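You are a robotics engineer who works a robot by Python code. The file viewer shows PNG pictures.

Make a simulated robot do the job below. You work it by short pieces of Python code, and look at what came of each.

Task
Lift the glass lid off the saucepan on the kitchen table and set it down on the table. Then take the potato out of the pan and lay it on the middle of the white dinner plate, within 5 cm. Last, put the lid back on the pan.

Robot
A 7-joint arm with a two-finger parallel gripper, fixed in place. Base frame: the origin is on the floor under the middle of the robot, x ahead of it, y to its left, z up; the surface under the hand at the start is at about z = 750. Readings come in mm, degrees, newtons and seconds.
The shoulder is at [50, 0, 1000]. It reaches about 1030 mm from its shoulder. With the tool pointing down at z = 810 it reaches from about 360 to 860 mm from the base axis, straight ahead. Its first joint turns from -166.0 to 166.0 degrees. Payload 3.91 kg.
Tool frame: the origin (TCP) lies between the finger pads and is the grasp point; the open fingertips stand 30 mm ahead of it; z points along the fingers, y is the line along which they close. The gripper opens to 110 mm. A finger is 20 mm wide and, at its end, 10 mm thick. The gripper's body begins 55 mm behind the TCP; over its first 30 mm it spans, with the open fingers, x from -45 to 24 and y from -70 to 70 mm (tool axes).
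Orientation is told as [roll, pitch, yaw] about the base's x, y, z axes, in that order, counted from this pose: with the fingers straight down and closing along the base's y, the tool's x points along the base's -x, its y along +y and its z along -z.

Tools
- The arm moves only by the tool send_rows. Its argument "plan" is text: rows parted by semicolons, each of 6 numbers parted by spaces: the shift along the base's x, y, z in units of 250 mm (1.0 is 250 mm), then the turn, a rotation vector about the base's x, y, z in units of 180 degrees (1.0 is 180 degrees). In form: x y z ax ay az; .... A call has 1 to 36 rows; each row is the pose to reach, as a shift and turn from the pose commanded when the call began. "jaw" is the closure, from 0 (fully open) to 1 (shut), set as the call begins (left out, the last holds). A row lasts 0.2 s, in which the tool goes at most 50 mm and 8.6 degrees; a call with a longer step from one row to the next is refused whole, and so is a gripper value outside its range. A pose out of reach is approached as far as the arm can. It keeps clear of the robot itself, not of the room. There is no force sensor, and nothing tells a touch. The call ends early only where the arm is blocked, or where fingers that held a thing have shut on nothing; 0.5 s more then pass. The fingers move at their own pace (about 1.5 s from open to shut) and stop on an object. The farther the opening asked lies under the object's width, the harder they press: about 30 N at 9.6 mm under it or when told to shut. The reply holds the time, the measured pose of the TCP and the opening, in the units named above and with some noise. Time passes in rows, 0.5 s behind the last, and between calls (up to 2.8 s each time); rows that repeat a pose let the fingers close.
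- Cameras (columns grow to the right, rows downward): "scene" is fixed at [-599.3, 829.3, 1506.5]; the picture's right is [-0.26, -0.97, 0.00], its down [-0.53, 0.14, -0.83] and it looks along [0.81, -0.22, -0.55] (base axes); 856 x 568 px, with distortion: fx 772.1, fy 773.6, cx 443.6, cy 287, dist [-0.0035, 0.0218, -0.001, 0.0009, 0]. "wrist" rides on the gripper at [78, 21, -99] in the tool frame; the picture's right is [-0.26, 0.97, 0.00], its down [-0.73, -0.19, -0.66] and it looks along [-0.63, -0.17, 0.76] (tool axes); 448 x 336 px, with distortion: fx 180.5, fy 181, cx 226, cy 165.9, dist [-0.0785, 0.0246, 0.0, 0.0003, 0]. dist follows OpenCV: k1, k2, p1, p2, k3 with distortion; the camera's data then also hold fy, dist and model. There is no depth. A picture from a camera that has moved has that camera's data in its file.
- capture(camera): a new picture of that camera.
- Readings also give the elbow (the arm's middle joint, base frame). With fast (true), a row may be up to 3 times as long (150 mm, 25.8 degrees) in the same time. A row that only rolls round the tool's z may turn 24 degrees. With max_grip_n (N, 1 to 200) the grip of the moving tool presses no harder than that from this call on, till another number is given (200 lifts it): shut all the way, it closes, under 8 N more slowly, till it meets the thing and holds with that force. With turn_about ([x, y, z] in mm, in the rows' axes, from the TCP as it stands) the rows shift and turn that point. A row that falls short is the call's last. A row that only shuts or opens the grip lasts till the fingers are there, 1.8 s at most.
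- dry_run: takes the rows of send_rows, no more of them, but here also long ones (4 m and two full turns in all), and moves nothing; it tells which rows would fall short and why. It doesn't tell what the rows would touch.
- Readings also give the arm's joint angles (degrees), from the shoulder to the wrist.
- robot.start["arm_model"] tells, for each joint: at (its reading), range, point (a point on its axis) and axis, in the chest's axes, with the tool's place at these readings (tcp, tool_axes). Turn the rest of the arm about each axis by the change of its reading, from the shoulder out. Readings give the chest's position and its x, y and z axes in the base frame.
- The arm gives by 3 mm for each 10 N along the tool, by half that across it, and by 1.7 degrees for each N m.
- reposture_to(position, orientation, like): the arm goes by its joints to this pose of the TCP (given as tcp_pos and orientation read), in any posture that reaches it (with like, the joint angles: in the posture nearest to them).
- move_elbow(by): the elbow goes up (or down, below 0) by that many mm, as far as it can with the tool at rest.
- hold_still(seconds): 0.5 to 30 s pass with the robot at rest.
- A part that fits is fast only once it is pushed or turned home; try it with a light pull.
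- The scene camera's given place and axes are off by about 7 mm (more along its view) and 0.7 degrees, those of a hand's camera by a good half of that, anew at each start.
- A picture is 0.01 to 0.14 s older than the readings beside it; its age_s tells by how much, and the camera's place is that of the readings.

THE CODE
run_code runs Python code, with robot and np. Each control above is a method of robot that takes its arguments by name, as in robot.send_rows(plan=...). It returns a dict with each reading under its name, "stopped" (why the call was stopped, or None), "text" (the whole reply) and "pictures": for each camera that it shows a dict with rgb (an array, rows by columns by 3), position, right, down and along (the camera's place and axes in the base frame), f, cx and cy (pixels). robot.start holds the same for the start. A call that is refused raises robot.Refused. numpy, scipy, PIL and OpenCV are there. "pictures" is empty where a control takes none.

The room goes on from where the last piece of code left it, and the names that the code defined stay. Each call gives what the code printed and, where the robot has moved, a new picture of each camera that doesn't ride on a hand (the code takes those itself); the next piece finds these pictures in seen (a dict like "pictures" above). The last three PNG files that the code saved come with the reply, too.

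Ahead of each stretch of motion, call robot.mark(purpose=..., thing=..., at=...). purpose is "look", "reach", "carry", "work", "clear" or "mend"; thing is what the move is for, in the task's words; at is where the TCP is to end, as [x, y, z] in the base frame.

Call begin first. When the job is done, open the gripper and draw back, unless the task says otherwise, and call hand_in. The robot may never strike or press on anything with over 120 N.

Request:
begin()

```text
The code runs in /workdir/runs/start0.
time: 0.0
tcp_pos: [477.0, 352.7, 1086.1]
orientation: [0.0, 0.0, 0.0]
width: 109.8
joint angles: [-39.4, 17.4, 0.1, 92.3, 0.0, 70.2, 39.5]
elbow: [177.7, 100.9, 1387.2]
chest position: [0.3, -0.0, 1000.5]
chest axes: [[1.0, 0.0, -0.0001], [0.0, 1.0, -0.0001], [0.0001, 0.0001, 1.0]]
at 0 s; pictures: scene
```

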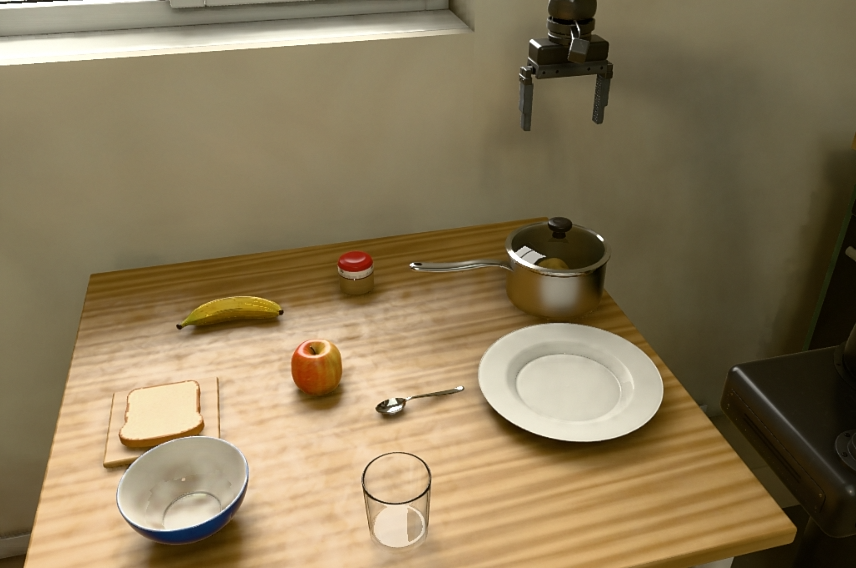

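```python
print({k:v for k,v in robot.start.items() if k not in('pictures',)})
for k,p in robot.start['pictures'].items():
    print(k,{a:b for a,b in p.items() if a!='rgb'})
from PIL import Image
r=robot.capture(camera='wrist')
w=r['pictures']['wrist']
print({a:b for a,b in w.items() if a!='rgb'})
Image.fromarray(w['rgb']).resize((1344,1008),Image.LANCZOS).save('w0.png')
s=robot.start['pictures']['scene']
Image.fromarray(s['rgb']).crop((390,180,710,460)).resize((1280,1120),Image.LANCZOS).save('s0.png')
```

```text
{'stopped': None, 'text': 'time: 0.0\ntcp_pos: [477.0, 352.7, 1086.1]\norientation: [0.0, 0.0, 0.0]\nwidth: 109.8\njoint angles: [-39.4, 17.4, 0.1, 92.3, 0.0, 70.2, 39.5]\nelbow: [177.7, 100.9, 1387.2]\nchest position: [0.3, -0.0, 1000.5]\nchest axes: [[1.0, 0.0, -0.0001], [0.0, 1.0, -0.0001], [0.0001, 0.0001, 1.0]]', 'time': 0.0, 'tcp_pos': [477.0, 352.7, 1086.1], 'orientation': [0.0, 0.0, 0.0], 'width': 109.8, 'joint angles': [-39.4, 17.4, 0.1, 92.3, 0.0, 70.2, 39.5], 'elbow': [177.7, 100.9, 1387.2], 'chest position': [0.3, -0.0, 1000.5], 'chest axes': [[1.0, 0.0, -0.0001], [0.0, 1.0, -0.0001], [0.0001, 0.0001, 1.0]], 'arm_model': {'at': [-39.41, 17.42, 0.06, 92.35, -0.02, 70.22, 39.47], 'range': [[-164.0, 164.0], [-84.0, 118.0], [-147.0, 147.0], [2.0, 147.0], [-164.0, 164.0], [-115.0, 115.0], [-172.0, 172.0]], 'point': [[50.0, -0.1, -179.8], [49.9, -0.1, 0.2], [79.1, 23.9, 120.5], [176.2, 103.8, 389.1], [279.6, 188.9, 383.1], [477.1, 351.6, 291.1], [477.1, 351.6, 221.1]], 'axis': [[0.0001, 0.0001, -1.0], [-0.6349, 0.7726, 0.0], [0.2313, 0.19, 0.9542], [-0.6357, 0.7719, 0.0004], [0.7263, 0.5984, -0.3382], [-0.6359, 0.7718, 0.0], [0.0002, 0.0001, -1.0]], 'slides': [False, False, False, False, False, False, False], 'tcp': [477.2, 351.7, 86.1], 'tool_axes': [[-1.0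, -0.0002, -0.0002], [-0.0002, 1.0, 0.0001], [0.0002, 0.0001, -1.0]]}}
scene {'position': array([-599.3,  829.3, 1506.5]), 'right': array([-0.2618, -0.9651,  0.    ]), 'down': array([-0.531,  0.144, -0.835]), 'along': array([ 0.8059, -0.2186, -0.5502]), 'f': 772.1, 'cx': 443.6, 'cy': 287.0, 'fy': 773.6, 'dist': array([-0.0035,  0.0218, -0.001 ,  0.0009,  0.    ]), 'model': 'radial', 'age_s': 0.026}
wrist {'position': array([ 400.5,  373.1, 1185.4]), 'right': array([2.577e-01, 9.662e-01, 3.000e-04]), 'down': array([ 0.7283, -0.1944,  0.6572]), 'along': array([ 0.635 , -0.169 , -0.7538]), 'f': 180.5, 'cx': 226.0, 'cy': 165.9, 'fy': 181.0, 'dist': array([-0.0785,  0.0246,  0.    ,  0.0003,  0.    ]), 'model': 'radial', 'age_s': 0.021}
{'position': array([ 400.5,  373.1, 1185.4]), 'right': array([2.577e-01, 9.662e-01, 3.000e-04]), 'down': array([ 0.7283, -0.1944,  0.6572]), 'along': array([ 0.635 , -0.169 , -0.7538]), 'f': 180.5, 'cx': 226.0, 'cy': 165.9, 'fy': 181.0, 'dist': array([-0.0785,  0.0246,  0.    ,  0.0003,  0.    ]), 'model': 'radial', 'age_s': 0.021}
at 0 s; pictures: w0.png, s0.png
```

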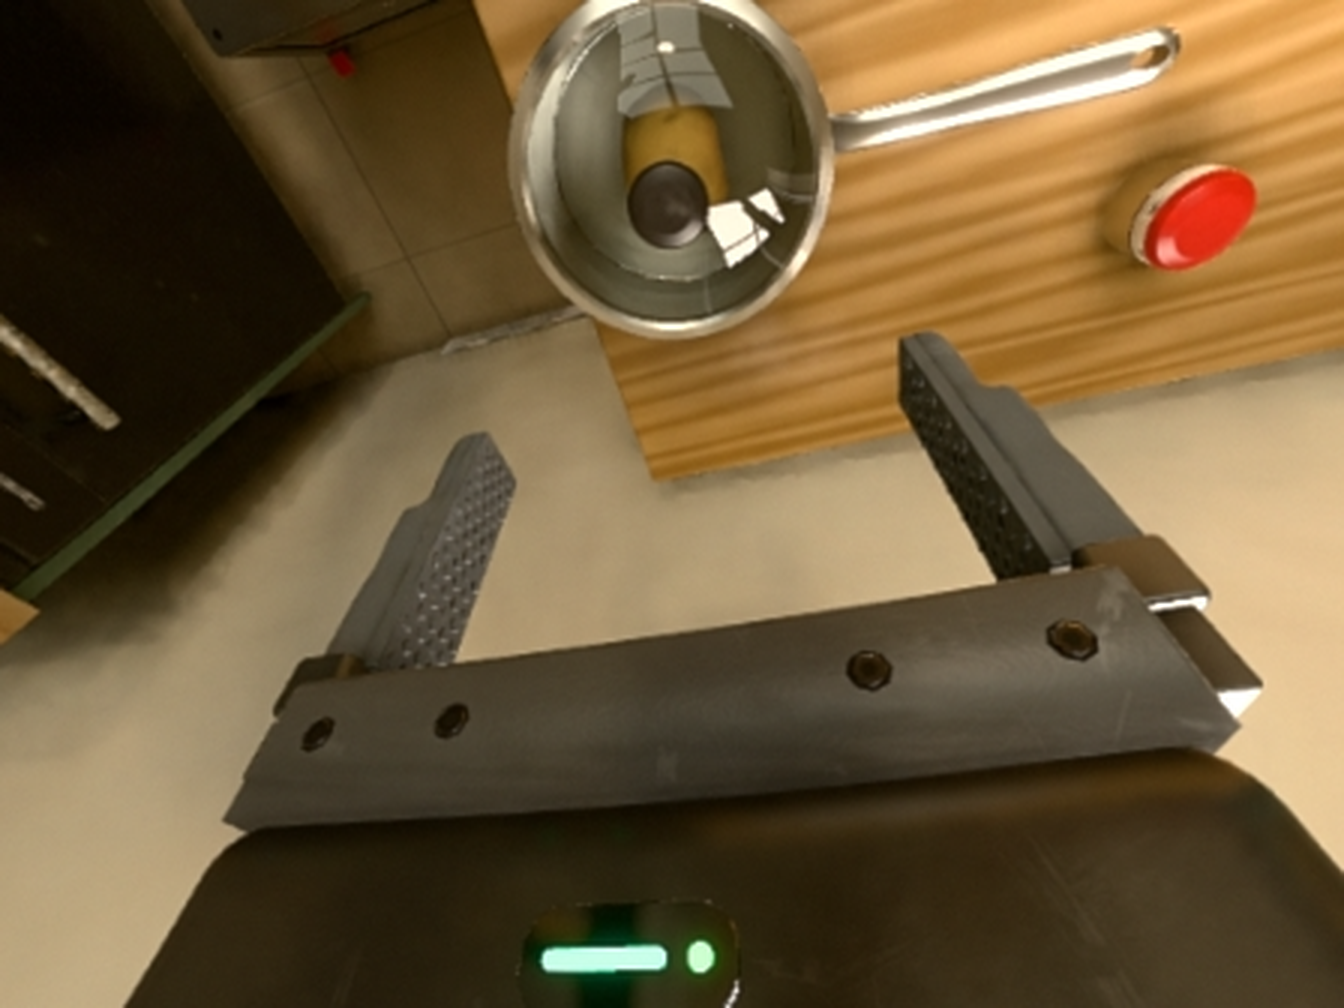

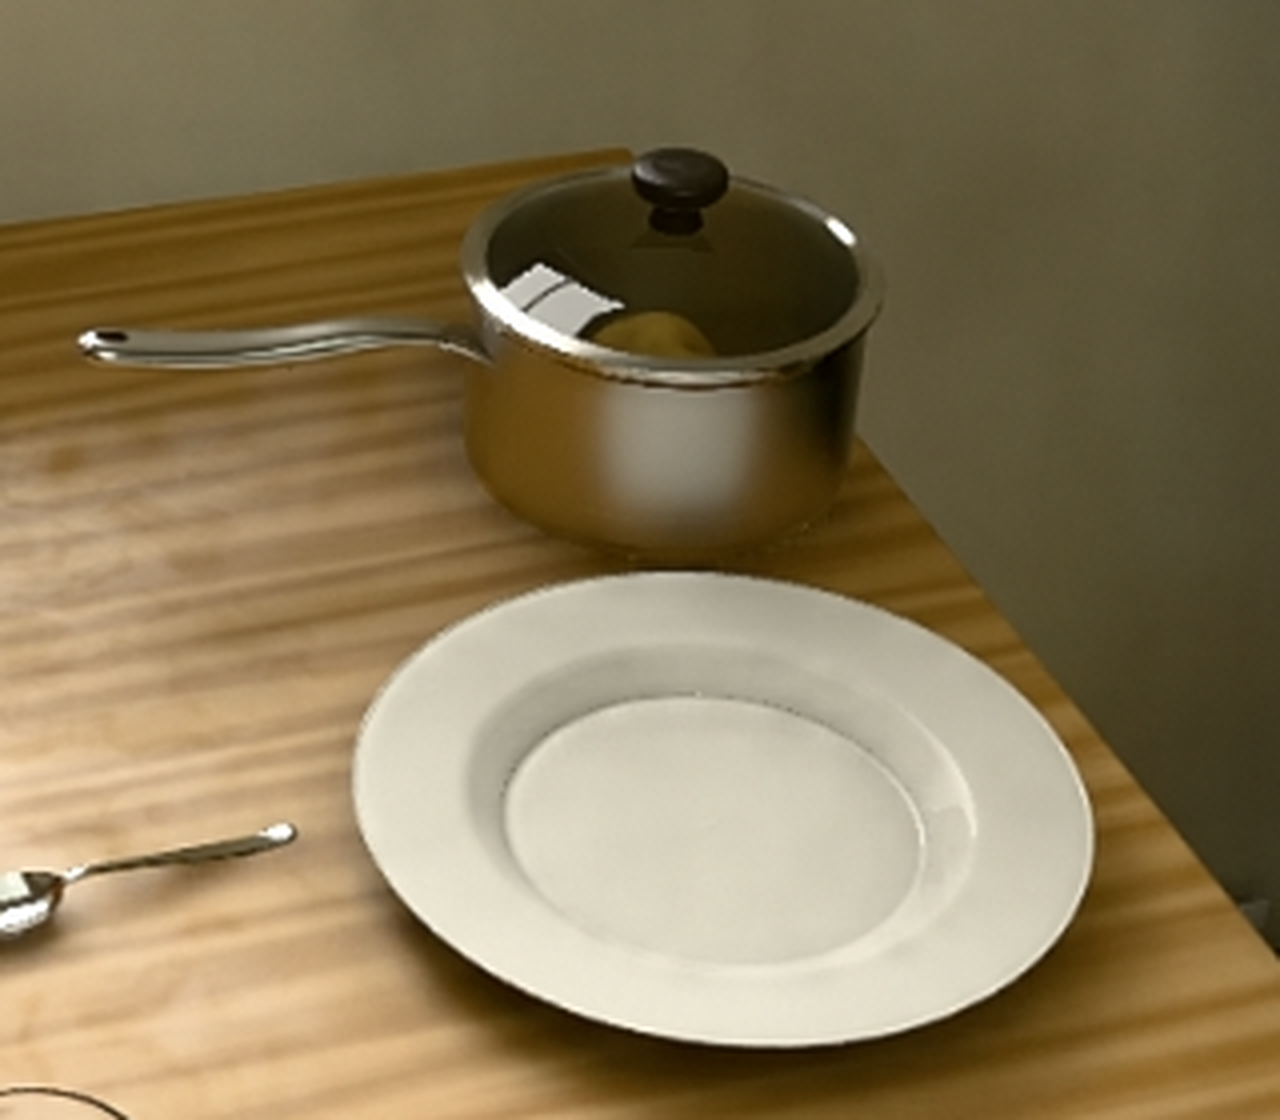

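```python
import cv2
from scipy.optimize import least_squares
def K(p): return np.array([[p['f'],0,p['cx']],[0,p['fy'],p['cy']],[0,0,1]])
def Rm(p): return np.array([p['right'],p['down'],p['along']])
def ray(p,u,v):
    n=cv2.undistortPointsIter(np.array([[[u,v]]],float),K(p),np.array(p['dist']),None,None,(3,100,1e-9))[0,0]
    d=Rm(p).T@np.array([n[0],n[1],1]); return d/np.linalg.norm(d)
def onz(p,u,v,z):
    d=ray(p,u,v); o=np.array(p['position']); return o+d*(z-o[2])/d[2]
def proj(p,X):
    X=np.atleast_2d(np.array(X,float)); c=(X-np.array(p['position']))@Rm(p).T
    return cv2.projectPoints(c,np.zeros(3),np.zeros(3),K(p),np.array(p['dist']))[0][:,0]
def tri(obs):
    A=np.zeros((3,3));b=np.zeros(3)
    for p,u,v in obs:
        d=ray(p,u,v);M=np.eye(3)-np.outer(d,d);A+=M;b+=M@np.array(p['position'])
    X=np.linalg.solve(A,b)
    return X,[np.round(proj(p,X)[0]-[u,v],1) for p,u,v in obs]
np.set_printoptions(precision=1,suppress=True)
S=lambda x,y:(390+(x+.5)/4-.5,180+(y+.5)/4-.5)
W=lambda x,y:((x+.5)/3-.5,(y+.5)/3-.5)
s0=s;w0=w
print('knob',tri([(s,*S(680,172)),(w,*W(668,205))]))
print('handle hole',tri([(s,*S(112,337)),(w,*W(1148,57))]))
print('table corner',tri([(s,*S(630,149)),(w,*W(655,480))]))
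print('jar top',tri([(s,355,259),(w,*W(1203,218))]))
for n,(u,v,z) in dict(plate=(*S(714,830),755),platerimL=(*S(353,785),772),platerimR=(*S(1095,835),772),rimF=(*S(690,571),772),rimN=(*S(770,1046),772),apple=(317,385,750),jar=(357,287,750),spoonb=(390,408,750),spoone=(463,390,750),banR=(283,315,750),glass=(398,527,750),c1=(548,217,750),c2=(796,530,750),c3=(91,274,750),bowl=(187,515,750)).items():
    print(n,onz(s,u,v,z))
```

```text
knob (array([459.9, 345.3, 880.1]), [array([-3.6, -0.4]), array([-3.8, -0.8])])
handle hole (array([457.5, 593.5, 845.3]), [array([-4. , -3.2]), array([-5.4, -2.3])])
table corner (array([746.9, 245.3, 729.7]), [array([-4.1, -0.8]), array([-2.6, -0.7])])
jar top (array([563.6, 680.5, 807.2]), [array([-3.1, -3.4]), array([-3.8, -2.2])])
plate [194.  423.4 755. ]
platerimL [234.2 550.9 772. ]
platerimR [137.5 301.2 772. ]
rimF [326.2 379.8 772. ]
rimN [ 70.  457.2 772. ]
apple [301.8 780.9 750. ]
jar [549.1 677.6 750. ]
spoonb [224. 686. 750.]
spoone [234.  573.5 750. ]
banR [496.9 813.  750. ]
glass [ 14.1 720.2 750. ]
c1 [705.2 252.3 750. ]
c2 [-115.2  258.4  750. ]
c3 [ 718.7 1139.9  750. ]
bowl [ 99.8 967.1 750. ]
at 0 s; pictures: none, as the robot has not moved
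```

```python
from PIL import ImageDraw
def view(p,box,sc,pts=(),name='v.png',lines=()):
    im=Image.fromarray(p['rgb']).crop(box).resize(((box[2]-box[0])*sc,(box[3]-box[1])*sc),Image.BICUBIC)
    d=ImageDraw.Draw(im)
    f=lambda q:((q[0]-box[0]+.5)*sc-.5,(q[1]-box[1]+.5)*sc-.5)
    if len(pts):
      for q in proj(p,pts):
        x,y=f(q); d.ellipse((x-2,y-2,x+2,y+2),fill=(0,255,0))
    for L in lines:
        d.line([f(q) for q in proj(p,L)],fill=(0,255,255))
    im.save(name)
T=np.array([477.1,352.2,1086.1])
tips=[T+[dx,sy*dy,-30] for dx in(-10,10) for dy in (55,65) for sy in(-1,1)]
view(s,(500,20,630,150),8,tips,'a.png')
view(w,(100,80,400,260),4,tips,'b.png')
```

```text
at 0 s; pictures: a.png, b.png
```

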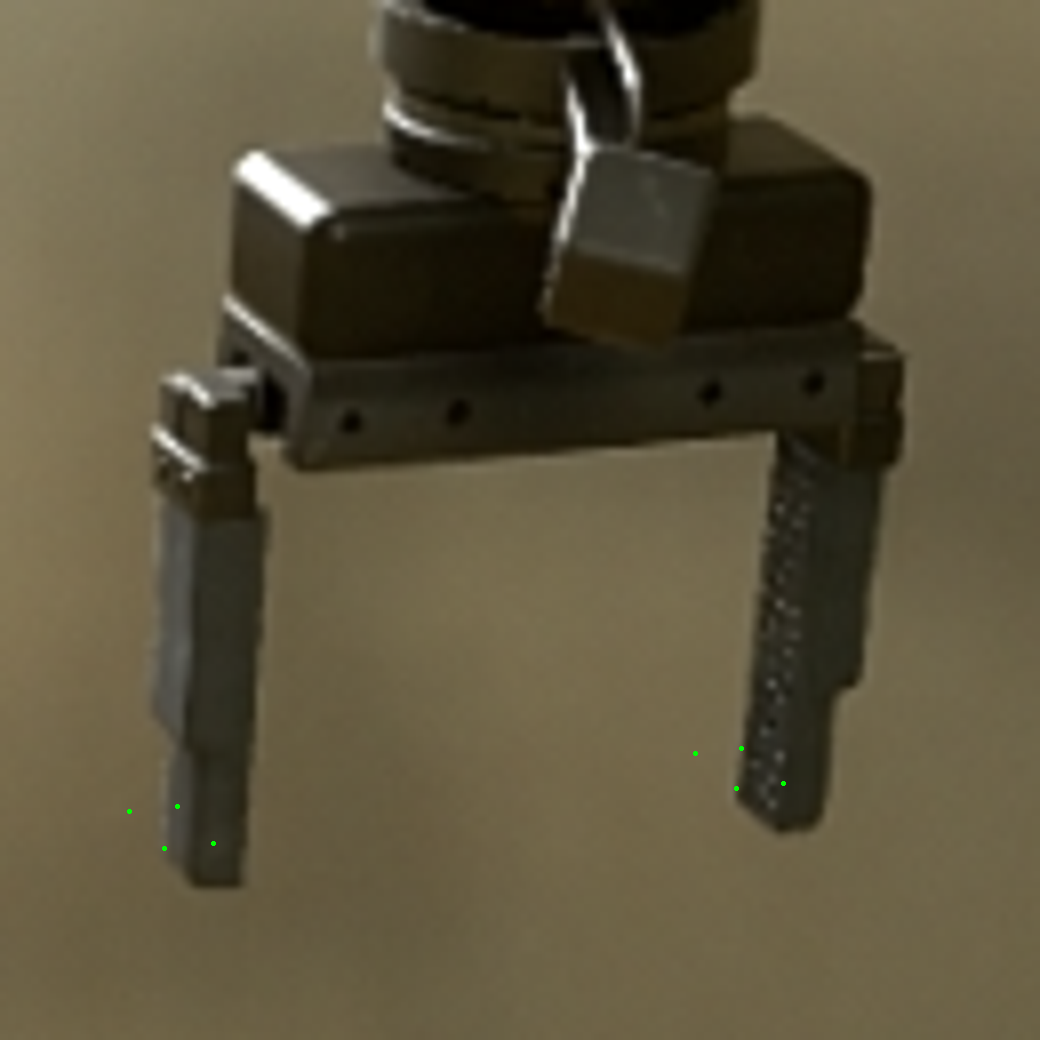

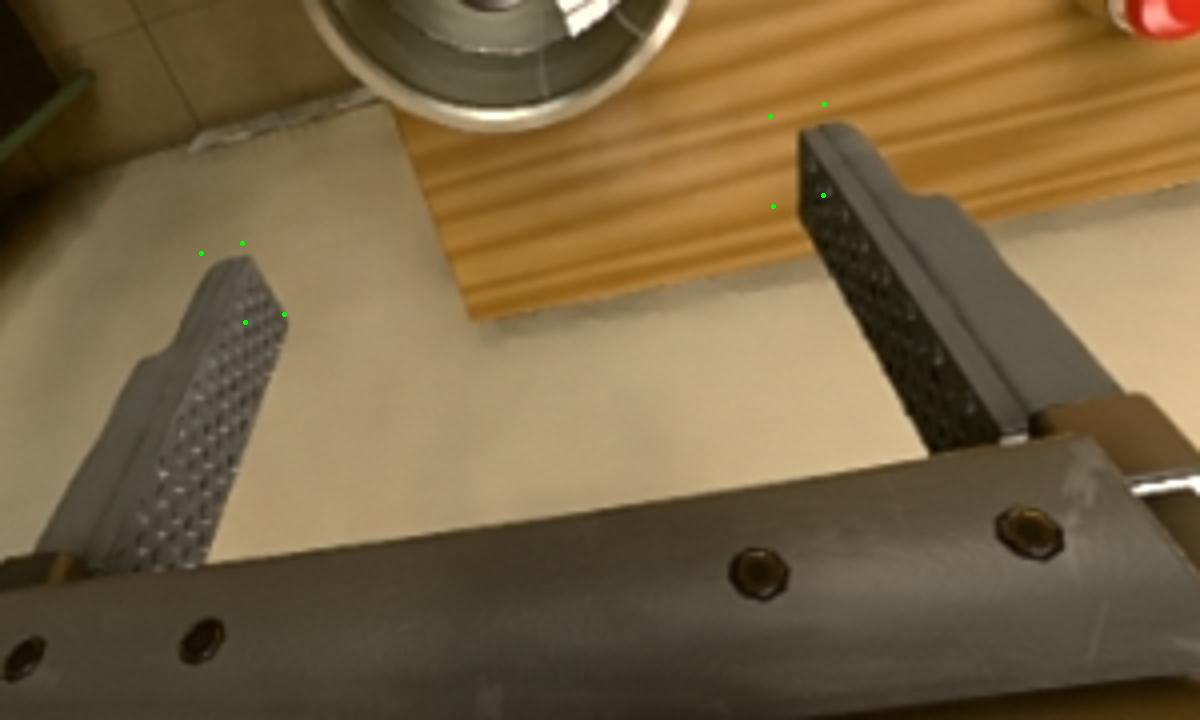

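```python
from scipy.spatial.transform import Rotation as Rot
def Z(box,sc): return lambda x,y:(box[0]+(x+.5)/sc-.5,box[1]+(y+.5)/sc-.5)
A_=Z((500,20),8);B_=Z((100,80),4)
def corr(p,d):
    q=dict(p);R=Rm(p); 
    u,_,vt=np.linalg.svd(R);R=u@vt
    q['position']=np.array(p['position'])+R.T@d[:3]
    R2=Rot.from_rotvec(np.radians(d[3:6])).as_matrix()@R
    q['right'],q['down'],q['along']=R2; return q
known=[('s',s0,T+[-10,55,-30],A_(242,886)),('s',s0,T+[-10,65,-30],A_(190,888)),('s',s0,T+[-10,-55,-30],A_(778,831)),('s',s0,T+[10,-55,-30],A_(737,797)),('s',s0,T+[-10,-65,-30],A_(821,826)),
('w',w0,T+[-10,-55,-30],B_(247,256)),('w',w0,T+[10,-55,-30],B_(290,322)),('w',w0,T+[-10,55,-30],B_(800,131)),('w',w0,T+[10,55,-30],B_(799,215))]
feat={'knob':[('s',s0,S(680,174)),('w',w0,W(668,205))],
'hole':[('s',s0,S(112,337)),('w',w0,W(1148,57))],
'corner':[('s',s0,S(630,149)),('w',w0,W(655,480))],
'jar':[('s',s0,(355.3,260)),('w',w0,W(1203,218))]}
def BA():
    names=list(feat)
    X0=np.concatenate([np.zeros(12)]+[tri([(p,*uv) for _,p,uv in feat[n]])[0] for n in names])
    def res(x):
        D={'s':x[:6],'w':x[6:12]}
        r=list(x[:6]/[5,5,9,.5,.5,.5])+list(x[6:12]/[3,3,4,.3,.3,.3])
        for c,p,X,uv in known: r+=list((proj(corr(p,D[c]),X)[0]-uv)/.7)
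        for i,n in enumerate(names):
            X=x[12+3*i:15+3*i]
            for c,p,uv in feat[n]: r+=list((proj(corr(p,D[c]),X)[0]-uv)/.7)
            if n=='corner': r.append((X[2]-750)/3)
        return np.array(r)
    o=least_squares(res,X0)
    print('cost',o.cost,'ds',np.round(o.x[:6],2).tolist(),'dw',np.round(o.x[6:12],2).tolist())
    C=np.sqrt(np.diag(np.linalg.inv(o.jac.T@o.jac)))
    for i,n in enumerate(names): print(n,o.x[12+3*i:15+3*i],C[12+3*i:15+3*i])
    return o.x[:6],o.x[6:12],o
ds,dw,o=BA()
print(o.fun)
sc=corr(s0,ds);wc=corr(w0,dw)
def top(p,z,xr,yr,k,name):
    xs=np.arange(xr[1],xr[0],-1/k);ys=np.arange(yr[1],yr[0],-1/k)
    Y,X=np.meshgrid(ys,xs)
    uv=proj(p,np.c_[X.ravel(),Y.ravel(),np.full(X.size,z)]).astype(np.float32).reshape(*X.shape,2)
    im=Image.fromarray(cv2.remap(p['rgb'],uv[...,0],uv[...,1],cv2.INTER_CUBIC));d=ImageDraw.Draw(im)
    st=100 if k<2.5 else 20
    for x in range(-200,1300,st):
        d.line([(0,(xr[1]-x)*k),(im.width,(xr[1]-x)*k)],fill=(0,160,160));d.text((2,(xr[1]-x)*k),str(x))
        d.line([((yr[1]-x)*k,0),((yr[1]-x)*k,im.height)],fill=(0,160,160));d.text(((yr[1]-x)*k,2),str(x))
    im.save(name)
top(sc,750,(-150,780),(200,1180),1.1,'top.png')
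```

```text
cost 9.673725352386976 ds [2.5, -2.01, 8.62, -0.35, 0.35, 0.18] dw [-2.65, -3.19, 5.0, 0.03, 0.14, 0.23]
knob [459.2 347.8 890.1] [1.4 1.1 2. ]
hole [460.3 591.3 848.2] [1.6 1.7 2.2]
corner [731.2 254.2 750.2] [4.2 2.4 2.7]
jar [566.1 679.1 807.4] [2.4 2.2 2.8]
[ 0.5 -0.4  1.  -0.7  0.7  0.4 -0.9 -1.1  1.2  0.1  0.5  0.8  0.7 -0.1
  1.3  0.4 -0.7 -0.  -0.8 -0.4  0.  -0.   0.6 -0.7  0.4  1.5 -0.7 -1.8
 -0.1  1.2 -0.2 -0.  -0.1 -0.  -0.  -0.  -0.  -0.  -0.4 -0.  -0.6 -0.1
  0.1  0.1  0.1  0.1  0.1]
at 0 s; pictures: top.png
```

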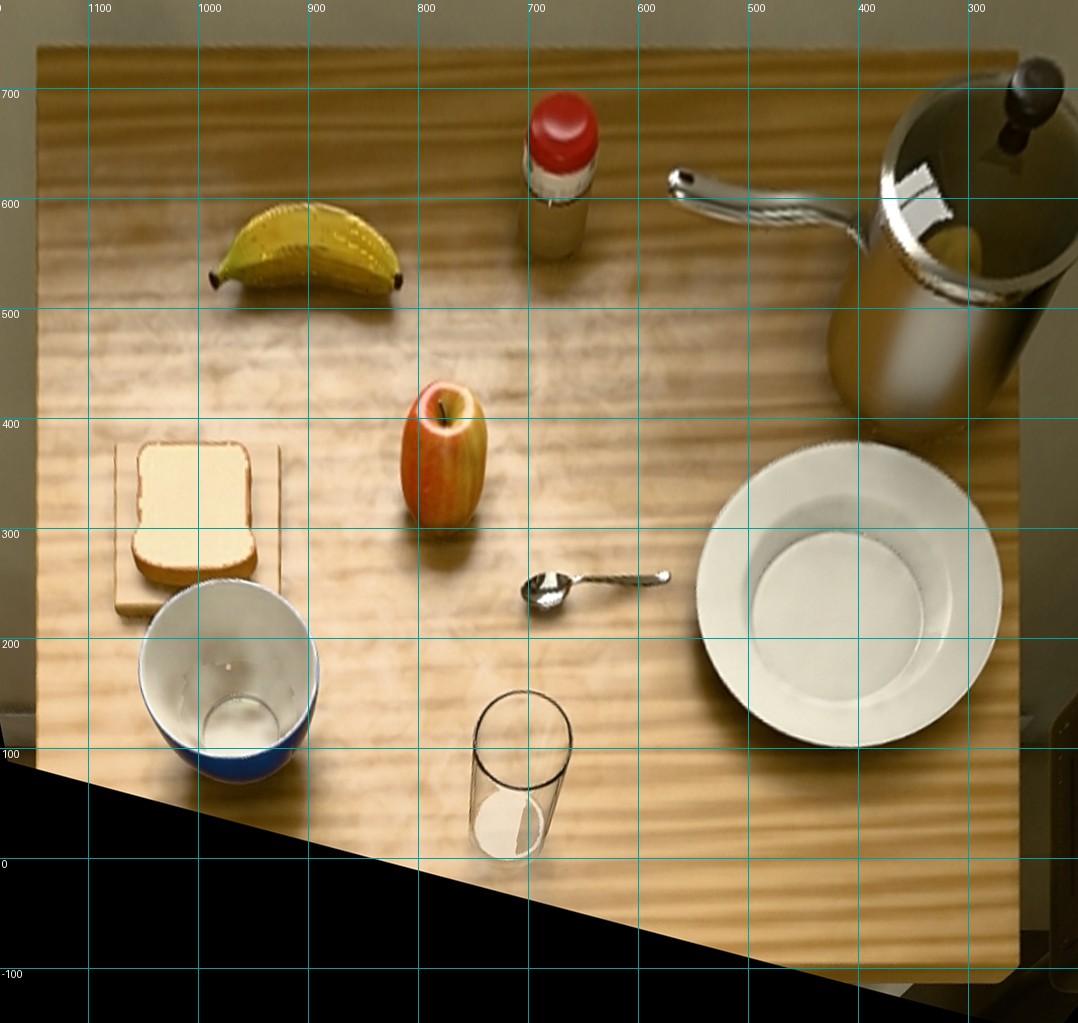

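```python
def circ(c,r,n=73): 
    t=np.linspace(0,2*np.pi,n);return np.c_[c[0]+r*np.cos(t),c[1]+r*np.sin(t),np.full(n,c[2])]
def fitc(obs,x0,fixz=None):
    def res(x):
        z=x[2] if fixz is None else fixz
        return [np.linalg.norm(onz(p,*uv,z)[:2]-x[:2])-x[3] for p,uv in obs]+([x[2]-fixz] if fixz else [])
    o=least_squares(res,x0);print(o.x,o.fun);return o.x
rim=fitc([(sc,S(*q)) for q in [(461,262),(885,287),(690,388),(560,358),(820,360),(530,185),(800,195)]]+[(wc,W(*q)) for q in [(508,160),(835,160),(675,339),(560,290),(785,290),(548,38),(790,38)]],[460,348,850,88])
knob=fitc([(sc,S(*q)) for q in [(631,178),(729,180)]]+[(wc,W(*q)) for q in [(628,205),(709,205),(668,161),(668,249)]],[460,348,885,20])
pl=fitc([(sc,S(*q)) for q in [(353,785),(1095,835),(690,571),(770,1046),(450,633),(1000,675),(480,959),(1010,982)]],[200,420,770,135],772)
pl2=fitc([(sc,S(*q)) for q in [(504,810),(921,845),(700,697),(735,965)]],[200,420,755,80],756)
view(sc,(480,200,630,330),8,[[459.2,347.8,z] for z in range(850,901,10)],'a.png',[circ(rim,rim[3]),circ([*rim[:2],750],80)])
view(wc,(150,0,300,130),8,[],'b.png',[circ(rim,rim[3])])
```

```text
[460.9 347.6 843.4  90.6] [-2.  -0.4  4.  -1.2 -0.6  1.1  2.1 -0.9  0.7 -0.7 -0.9  0.5 -0.8 -0.8]
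[460.4 347.5 888.4  20.2] [-0.   0.6 -0.5  0.1 -0.1  0. ]
[215.6 419.3 772.  134.4] [ 1.5 -0.2  1.   0.7 -1.7 -0.  -0.9 -0.3  0. ]
[213.6 422.6 756.   76.3] [ 0.2  0.3 -0.2 -0.3  0. ]
at 0 s; pictures: a.png, b.png
```

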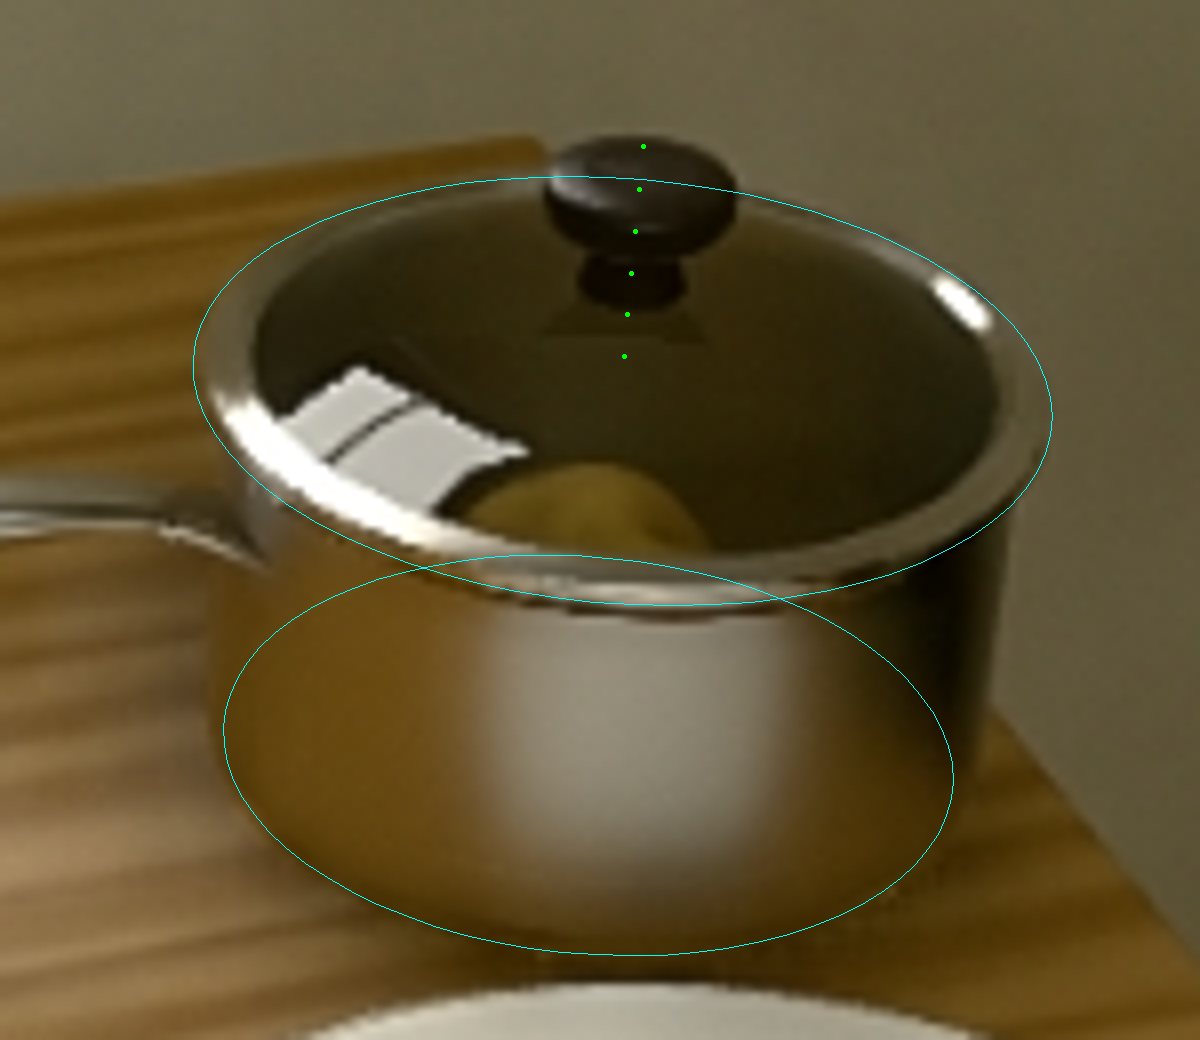

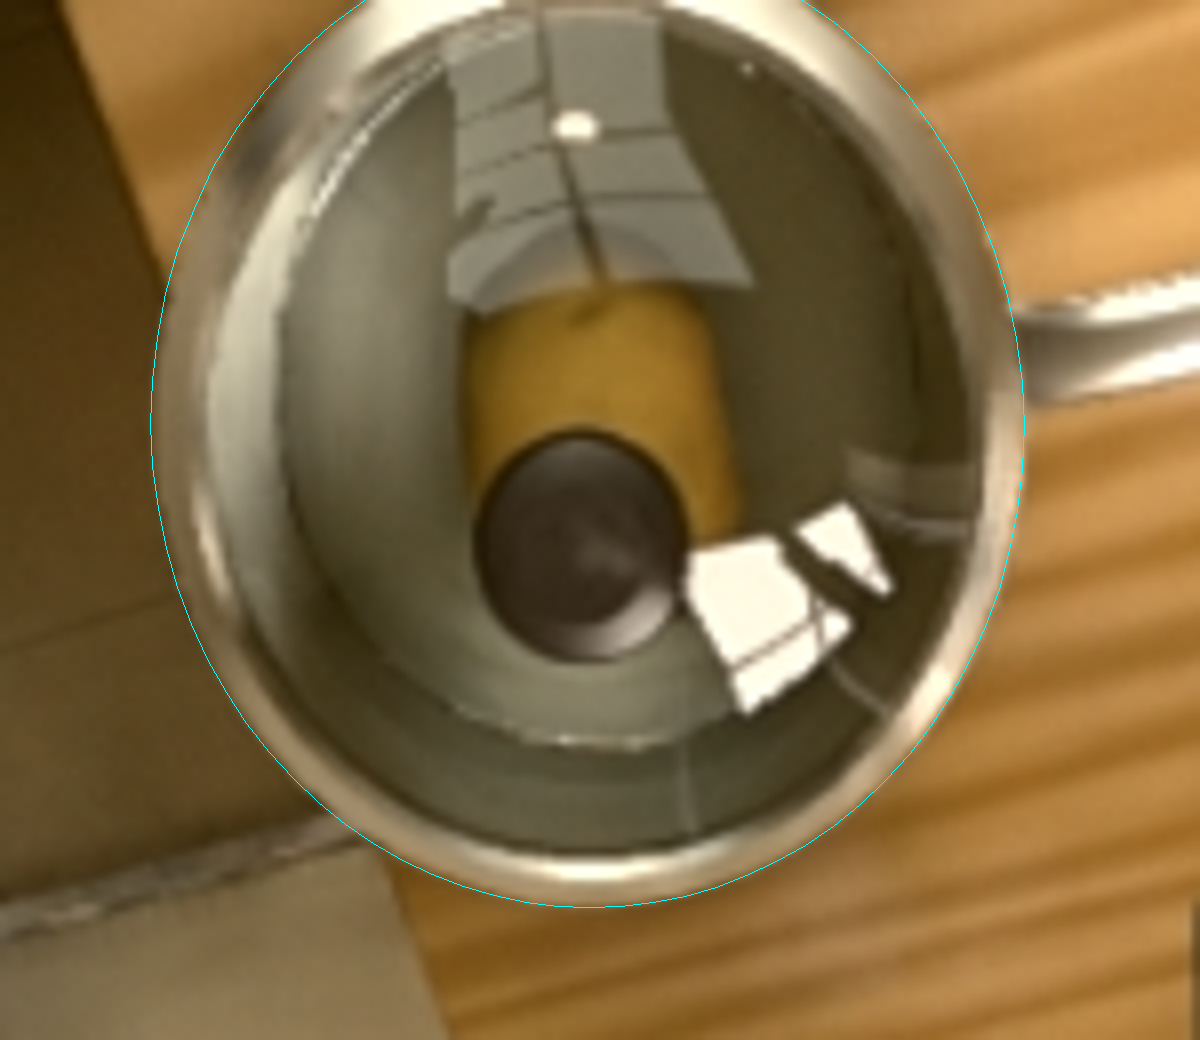

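```python
print('wall foot',onz(wc,*W(500,335),0), onz(wc,*W(580,308),0))
for X in (740,780,820):
    d=ray(sc,473,30);print('sill',sc['position']+d*(X-sc['position'][0])/d[0])
cmd=np.array([477.2,352.0,1086.1]);cyaw=0.0
def plan_rows(wps,yaw=None,v=200,blend=40,nmin=2):
    P=np.array([cmd]+[np.array(q,float) for q in wps]);pts=[P[0]]
    for i in range(1,len(P)-1):
        a,b=P[i-1]-P[i],P[i+1]-P[i];la,lb=np.linalg.norm(a),np.linalg.norm(b)
        A=P[i]+a/la*min(blend,la/2);B=P[i]+b/lb*min(blend,lb/2)
        pts+=[(1-t)**2*A+2*t*(1-t)*P[i]+t*t*B for t in np.linspace(0,1,15)]
    pts=np.array(pts+[P[-1]]);sl=np.r_[0,np.cumsum(np.linalg.norm(np.diff(pts,axis=0),axis=1))]
    dy=0 if yaw is None else yaw-cyaw
    n=int(max(nmin,np.ceil(1.5*sl[-1]/(v*.2)),np.ceil(1.5*abs(dy)/8)))
    t=np.arange(1,n+1)/n;u=3*t*t-2*t**3
    Q=np.c_[[np.interp(u*sl[-1],sl,pts[:,k]) for k in range(3)]].T
    return '; '.join('%.5f %.5f %.5f 0 0 %.5f'%(*((q-cmd)/250),dy*a/180) for q,a in zip(Q,u)),P[-1],cyaw+dy
def show(r): print({k:r.get(k) for k in('time','tcp_pos','orientation','width','joint angles','stopped')})
def go(wps,yaw=None,v=200,blend=40,nmin=2,**kw):
    global cmd,cyaw
    pl_,e,y=plan_rows(wps,yaw,v,blend,nmin)
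    r=robot.send_rows(plan=pl_,**kw);cmd=e;cyaw=y;show(r);return r
jaw=lambda wd:1-wd/110
def dry(wps): print(robot.dry_run(plan='; '.join('%.4f %.4f %.4f 0 0 0'%tuple((np.array(q)-cmd)/250) for q in wps))['text'])
dry([[460,348,903],[460,348,960],[603,520,960],[603,520,810],[603,520,930],[455,350,930],[455,350,795],[455,350,930],[215,421,930],[215,421,795]])
robot.mark(purpose='reach',thing='glass lid',at=[460,347.5,903])
r=go([[460,347.5,950]],jaw=jaw(70))
print(list(r['pictures']))
w1=robot.capture(camera='wrist')['pictures']['wrist'];s1=robot.capture(camera='scene')['pictures']['scene'];r1=r
view(corr(w1,dw),(80,0,380,250),4,[knob[:3]],'a.png',[circ(rim,rim[3]),circ(knob,knob[3])])
def tipsof(r):
    T=np.array(r['tcp_pos']);R=Rot.from_euler('xyz',r['orientation'],degrees=True).as_matrix();h=r['width']/2
    return [T+R@[dx,sy*dy,-30] for dx in(-10,10) for dy in (h,h+10) for sy in(-1,1)]
view(corr(s1,ds),(490,140,630,300),7,tipsof(r),'b.png')
```

```text
wall foot [ 803.3 -171.4    0. ] [793.   32.1   0. ]
sill [ 740.   419.8 1139.2]
sill [ 780.   407.7 1128.2]
sill [ 820.   395.5 1117.3]
every row is in reach
{'time': 1.7, 'tcp_pos': [460.0, 349.1, 947.9], 'orientation': [0.0, 0.0, 0.0], 'width': 69.9, 'joint angles': [-39.9, 23.1, 0.7, 105.3, -0.3, 51.7, 40.6], 'stopped': None}
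[]
at 2 s; pictures: scene, a.png, b.png
```

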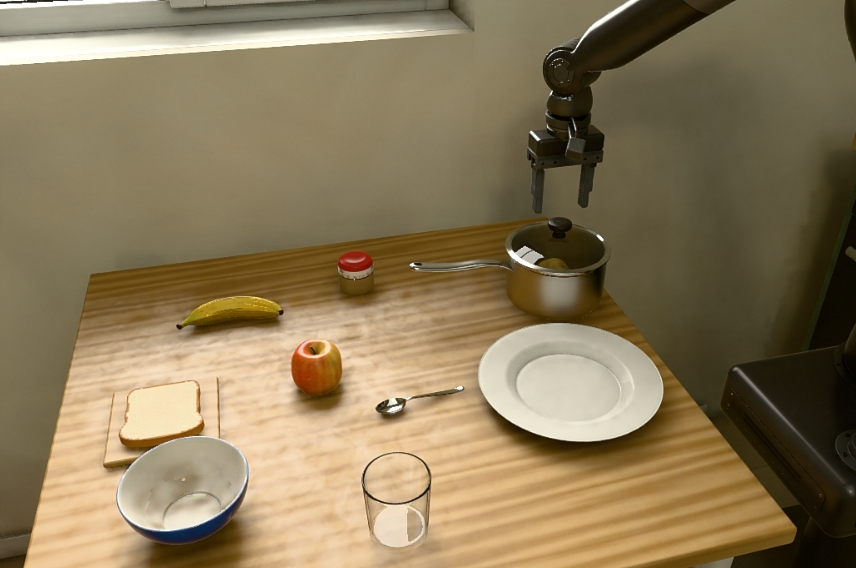

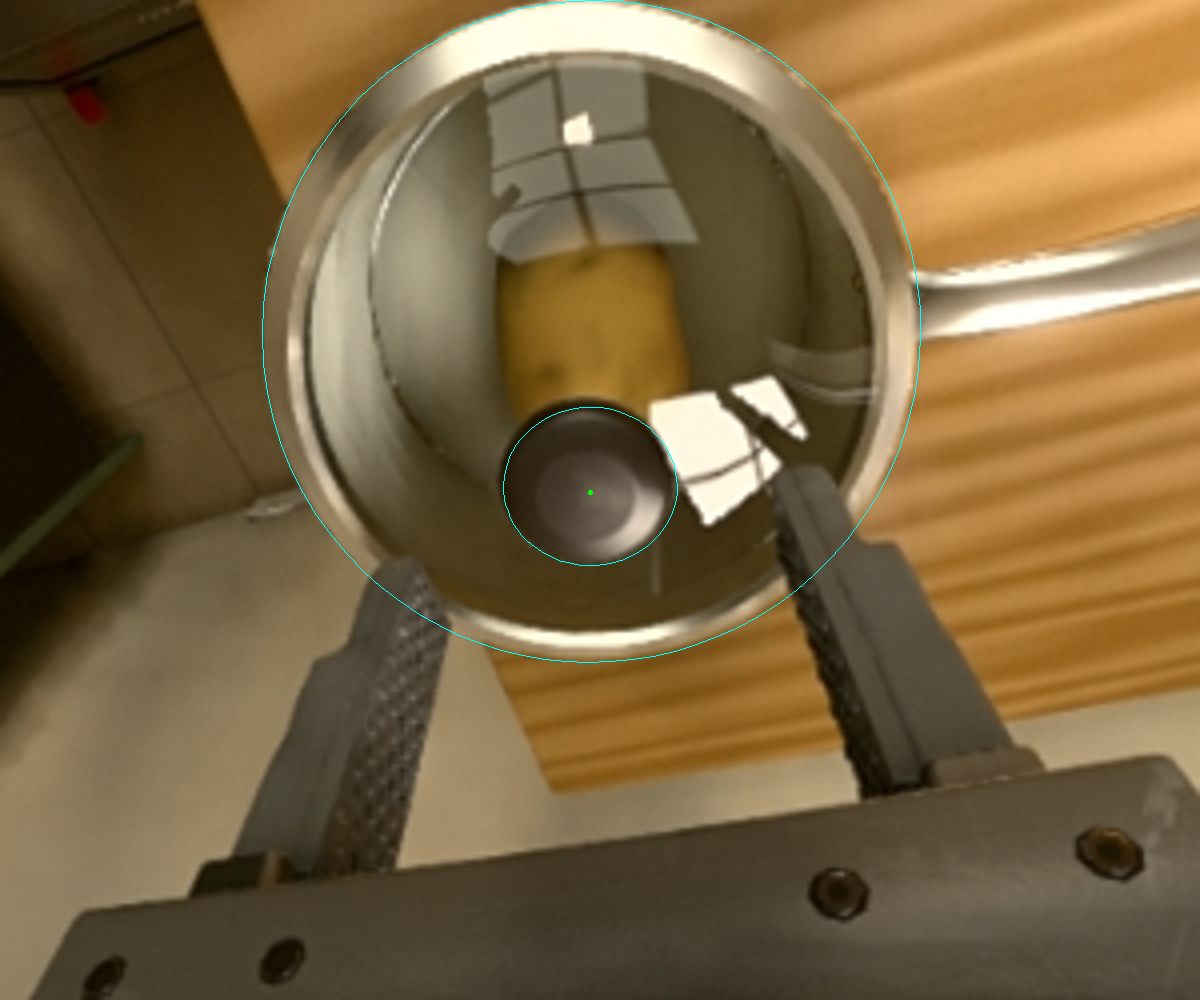

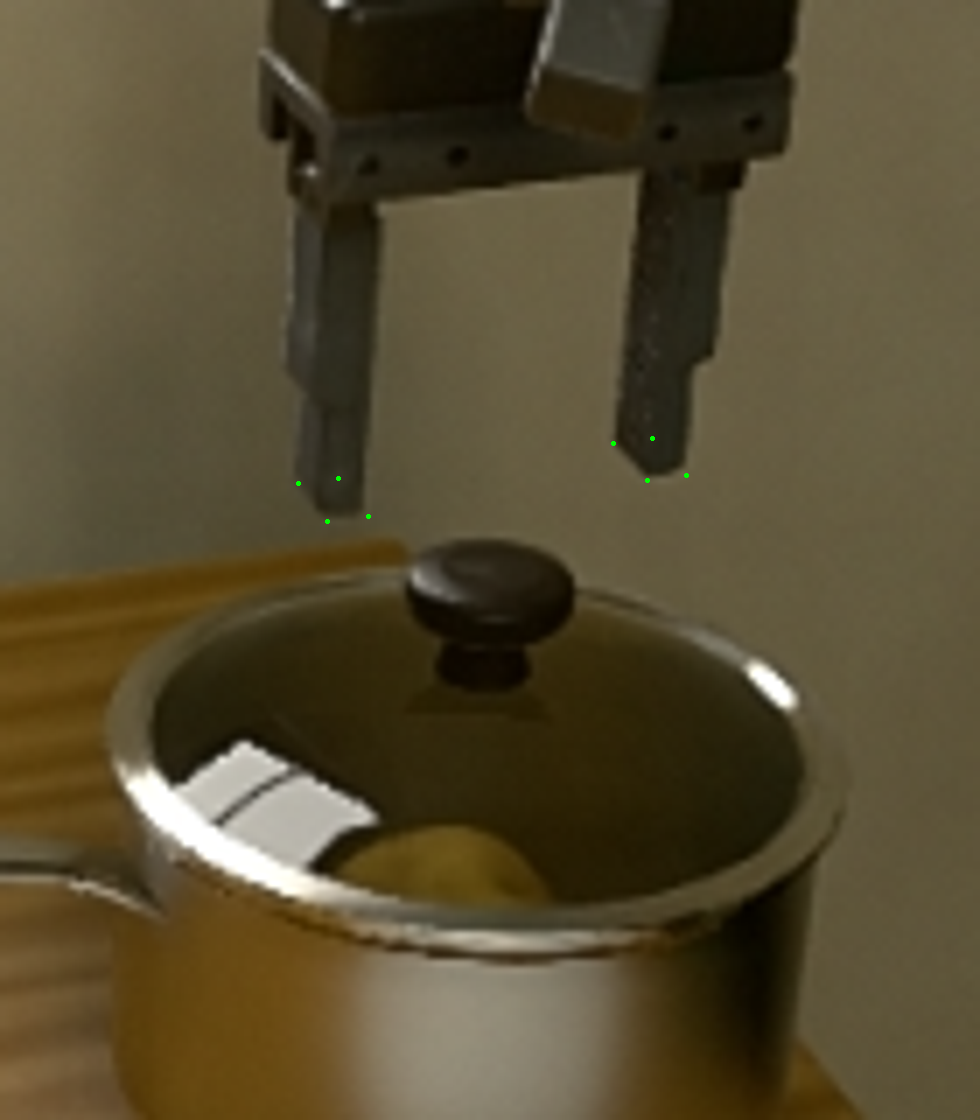

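```python
r=go([[459.7,347,904]],v=120)
robot.mark(purpose='reach',thing='glass lid',at=cmd.tolist())
r=robot.send_rows(plan='0 0 0 0 0 0',jaw=1);show(r);rg=r
lid_home=cmd.copy()
def cap(): 
    a=robot.capture(camera='wrist');b=robot.capture(camera='scene')
    return corr(a['pictures']['wrist'],dw),corr(b['pictures']['scene'],ds)
w2,s2=cap()
view(w2,(60,0,400,260),4,[knob[:3]],'a.png',[circ(rim,rim[3])])
view(s2,(490,160,630,320),7,tipsof(r),'b.png',[circ(rim,rim[3])])
```

```text
{'time': 2.8, 'tcp_pos': [461.2, 347.1, 904.4], 'orientation': [0.0, 0.0, 0.0], 'width': 69.9, 'joint angles': [-39.7, 26.4, 0.7, 107.5, -0.4, 46.2, 40.6], 'stopped': None}
{'time': 4.2, 'tcp_pos': [461.3, 347.1, 904.5], 'orientation': [0.0, 0.0, 0.0], 'width': 40.3, 'joint angles': [-39.7, 26.4, 0.7, 107.4, -0.4, 46.2, 40.6], 'stopped': None}
at 4 s; pictures: scene, a.png, b.png
```

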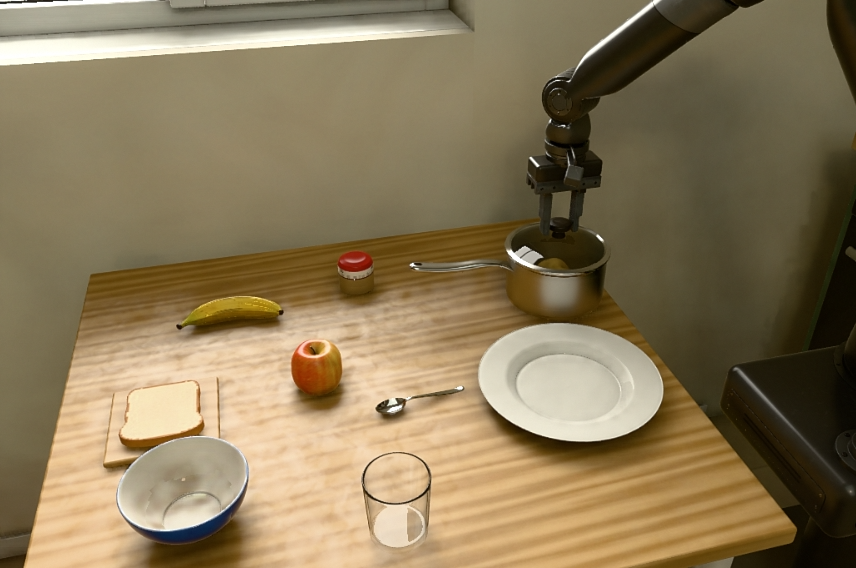

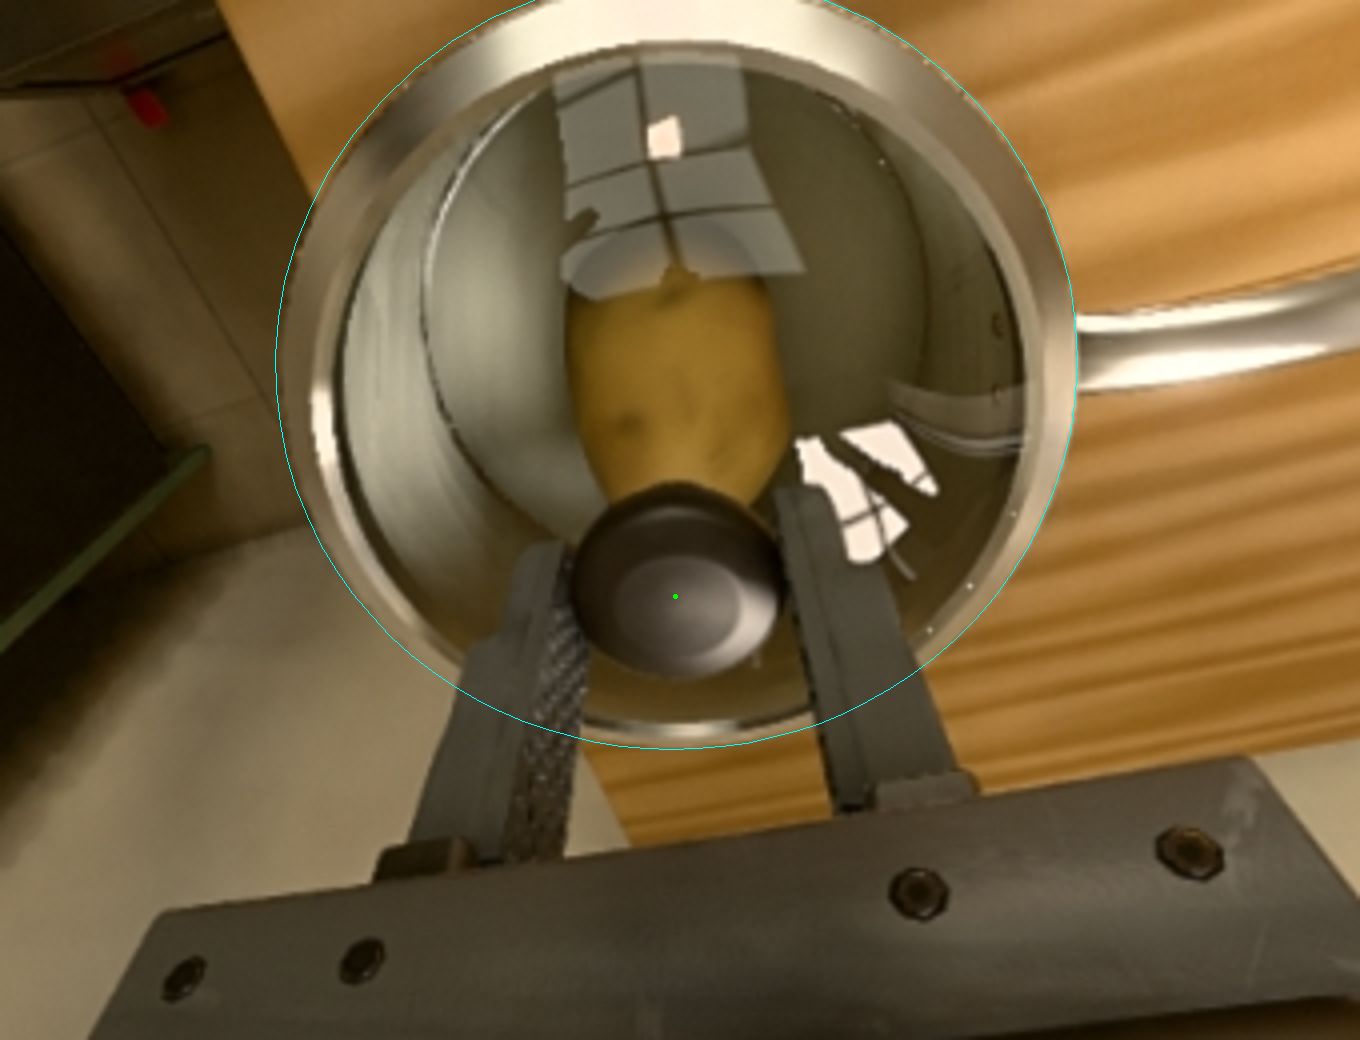

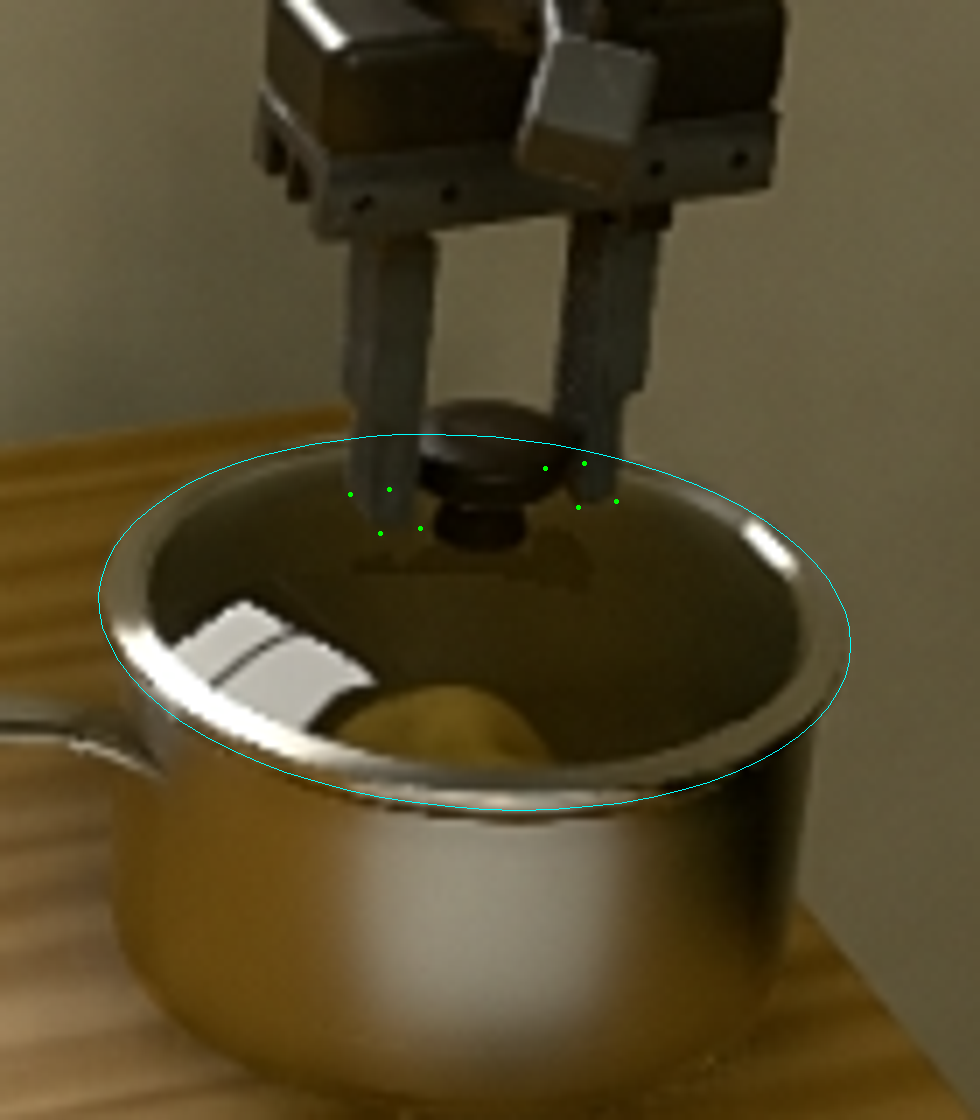

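```python
robot.mark(purpose='carry',thing='glass lid',at=[603,520,818])
r=go([[459.7,347,970],[603,520,970],[603,520,848]],v=190,blend=35)
w3,s3=cap();r3=r
off=np.array(r['tcp_pos'])-np.array(rg['tcp_pos'])
view(w3,(60,0,400,260),4,[knob[:3]+off],'a.png',[circ(rim[:3]+off,rim[3])])
view(s3,(380,170,630,330),5,tipsof(r),'b.png',[circ(rim[:3]+off,rim[3])])
```

```text
{'time': 7.7, 'tcp_pos': [604.0, 518.3, 849.2], 'orientation': [0.0, 0.0, 0.0], 'width': 40.3, 'joint angles': [-42.6, 58.4, 1.1, 56.5, -1.1, 65.2, 43.6], 'stopped': None}
at 8 s; pictures: scene, a.png, b.png
```

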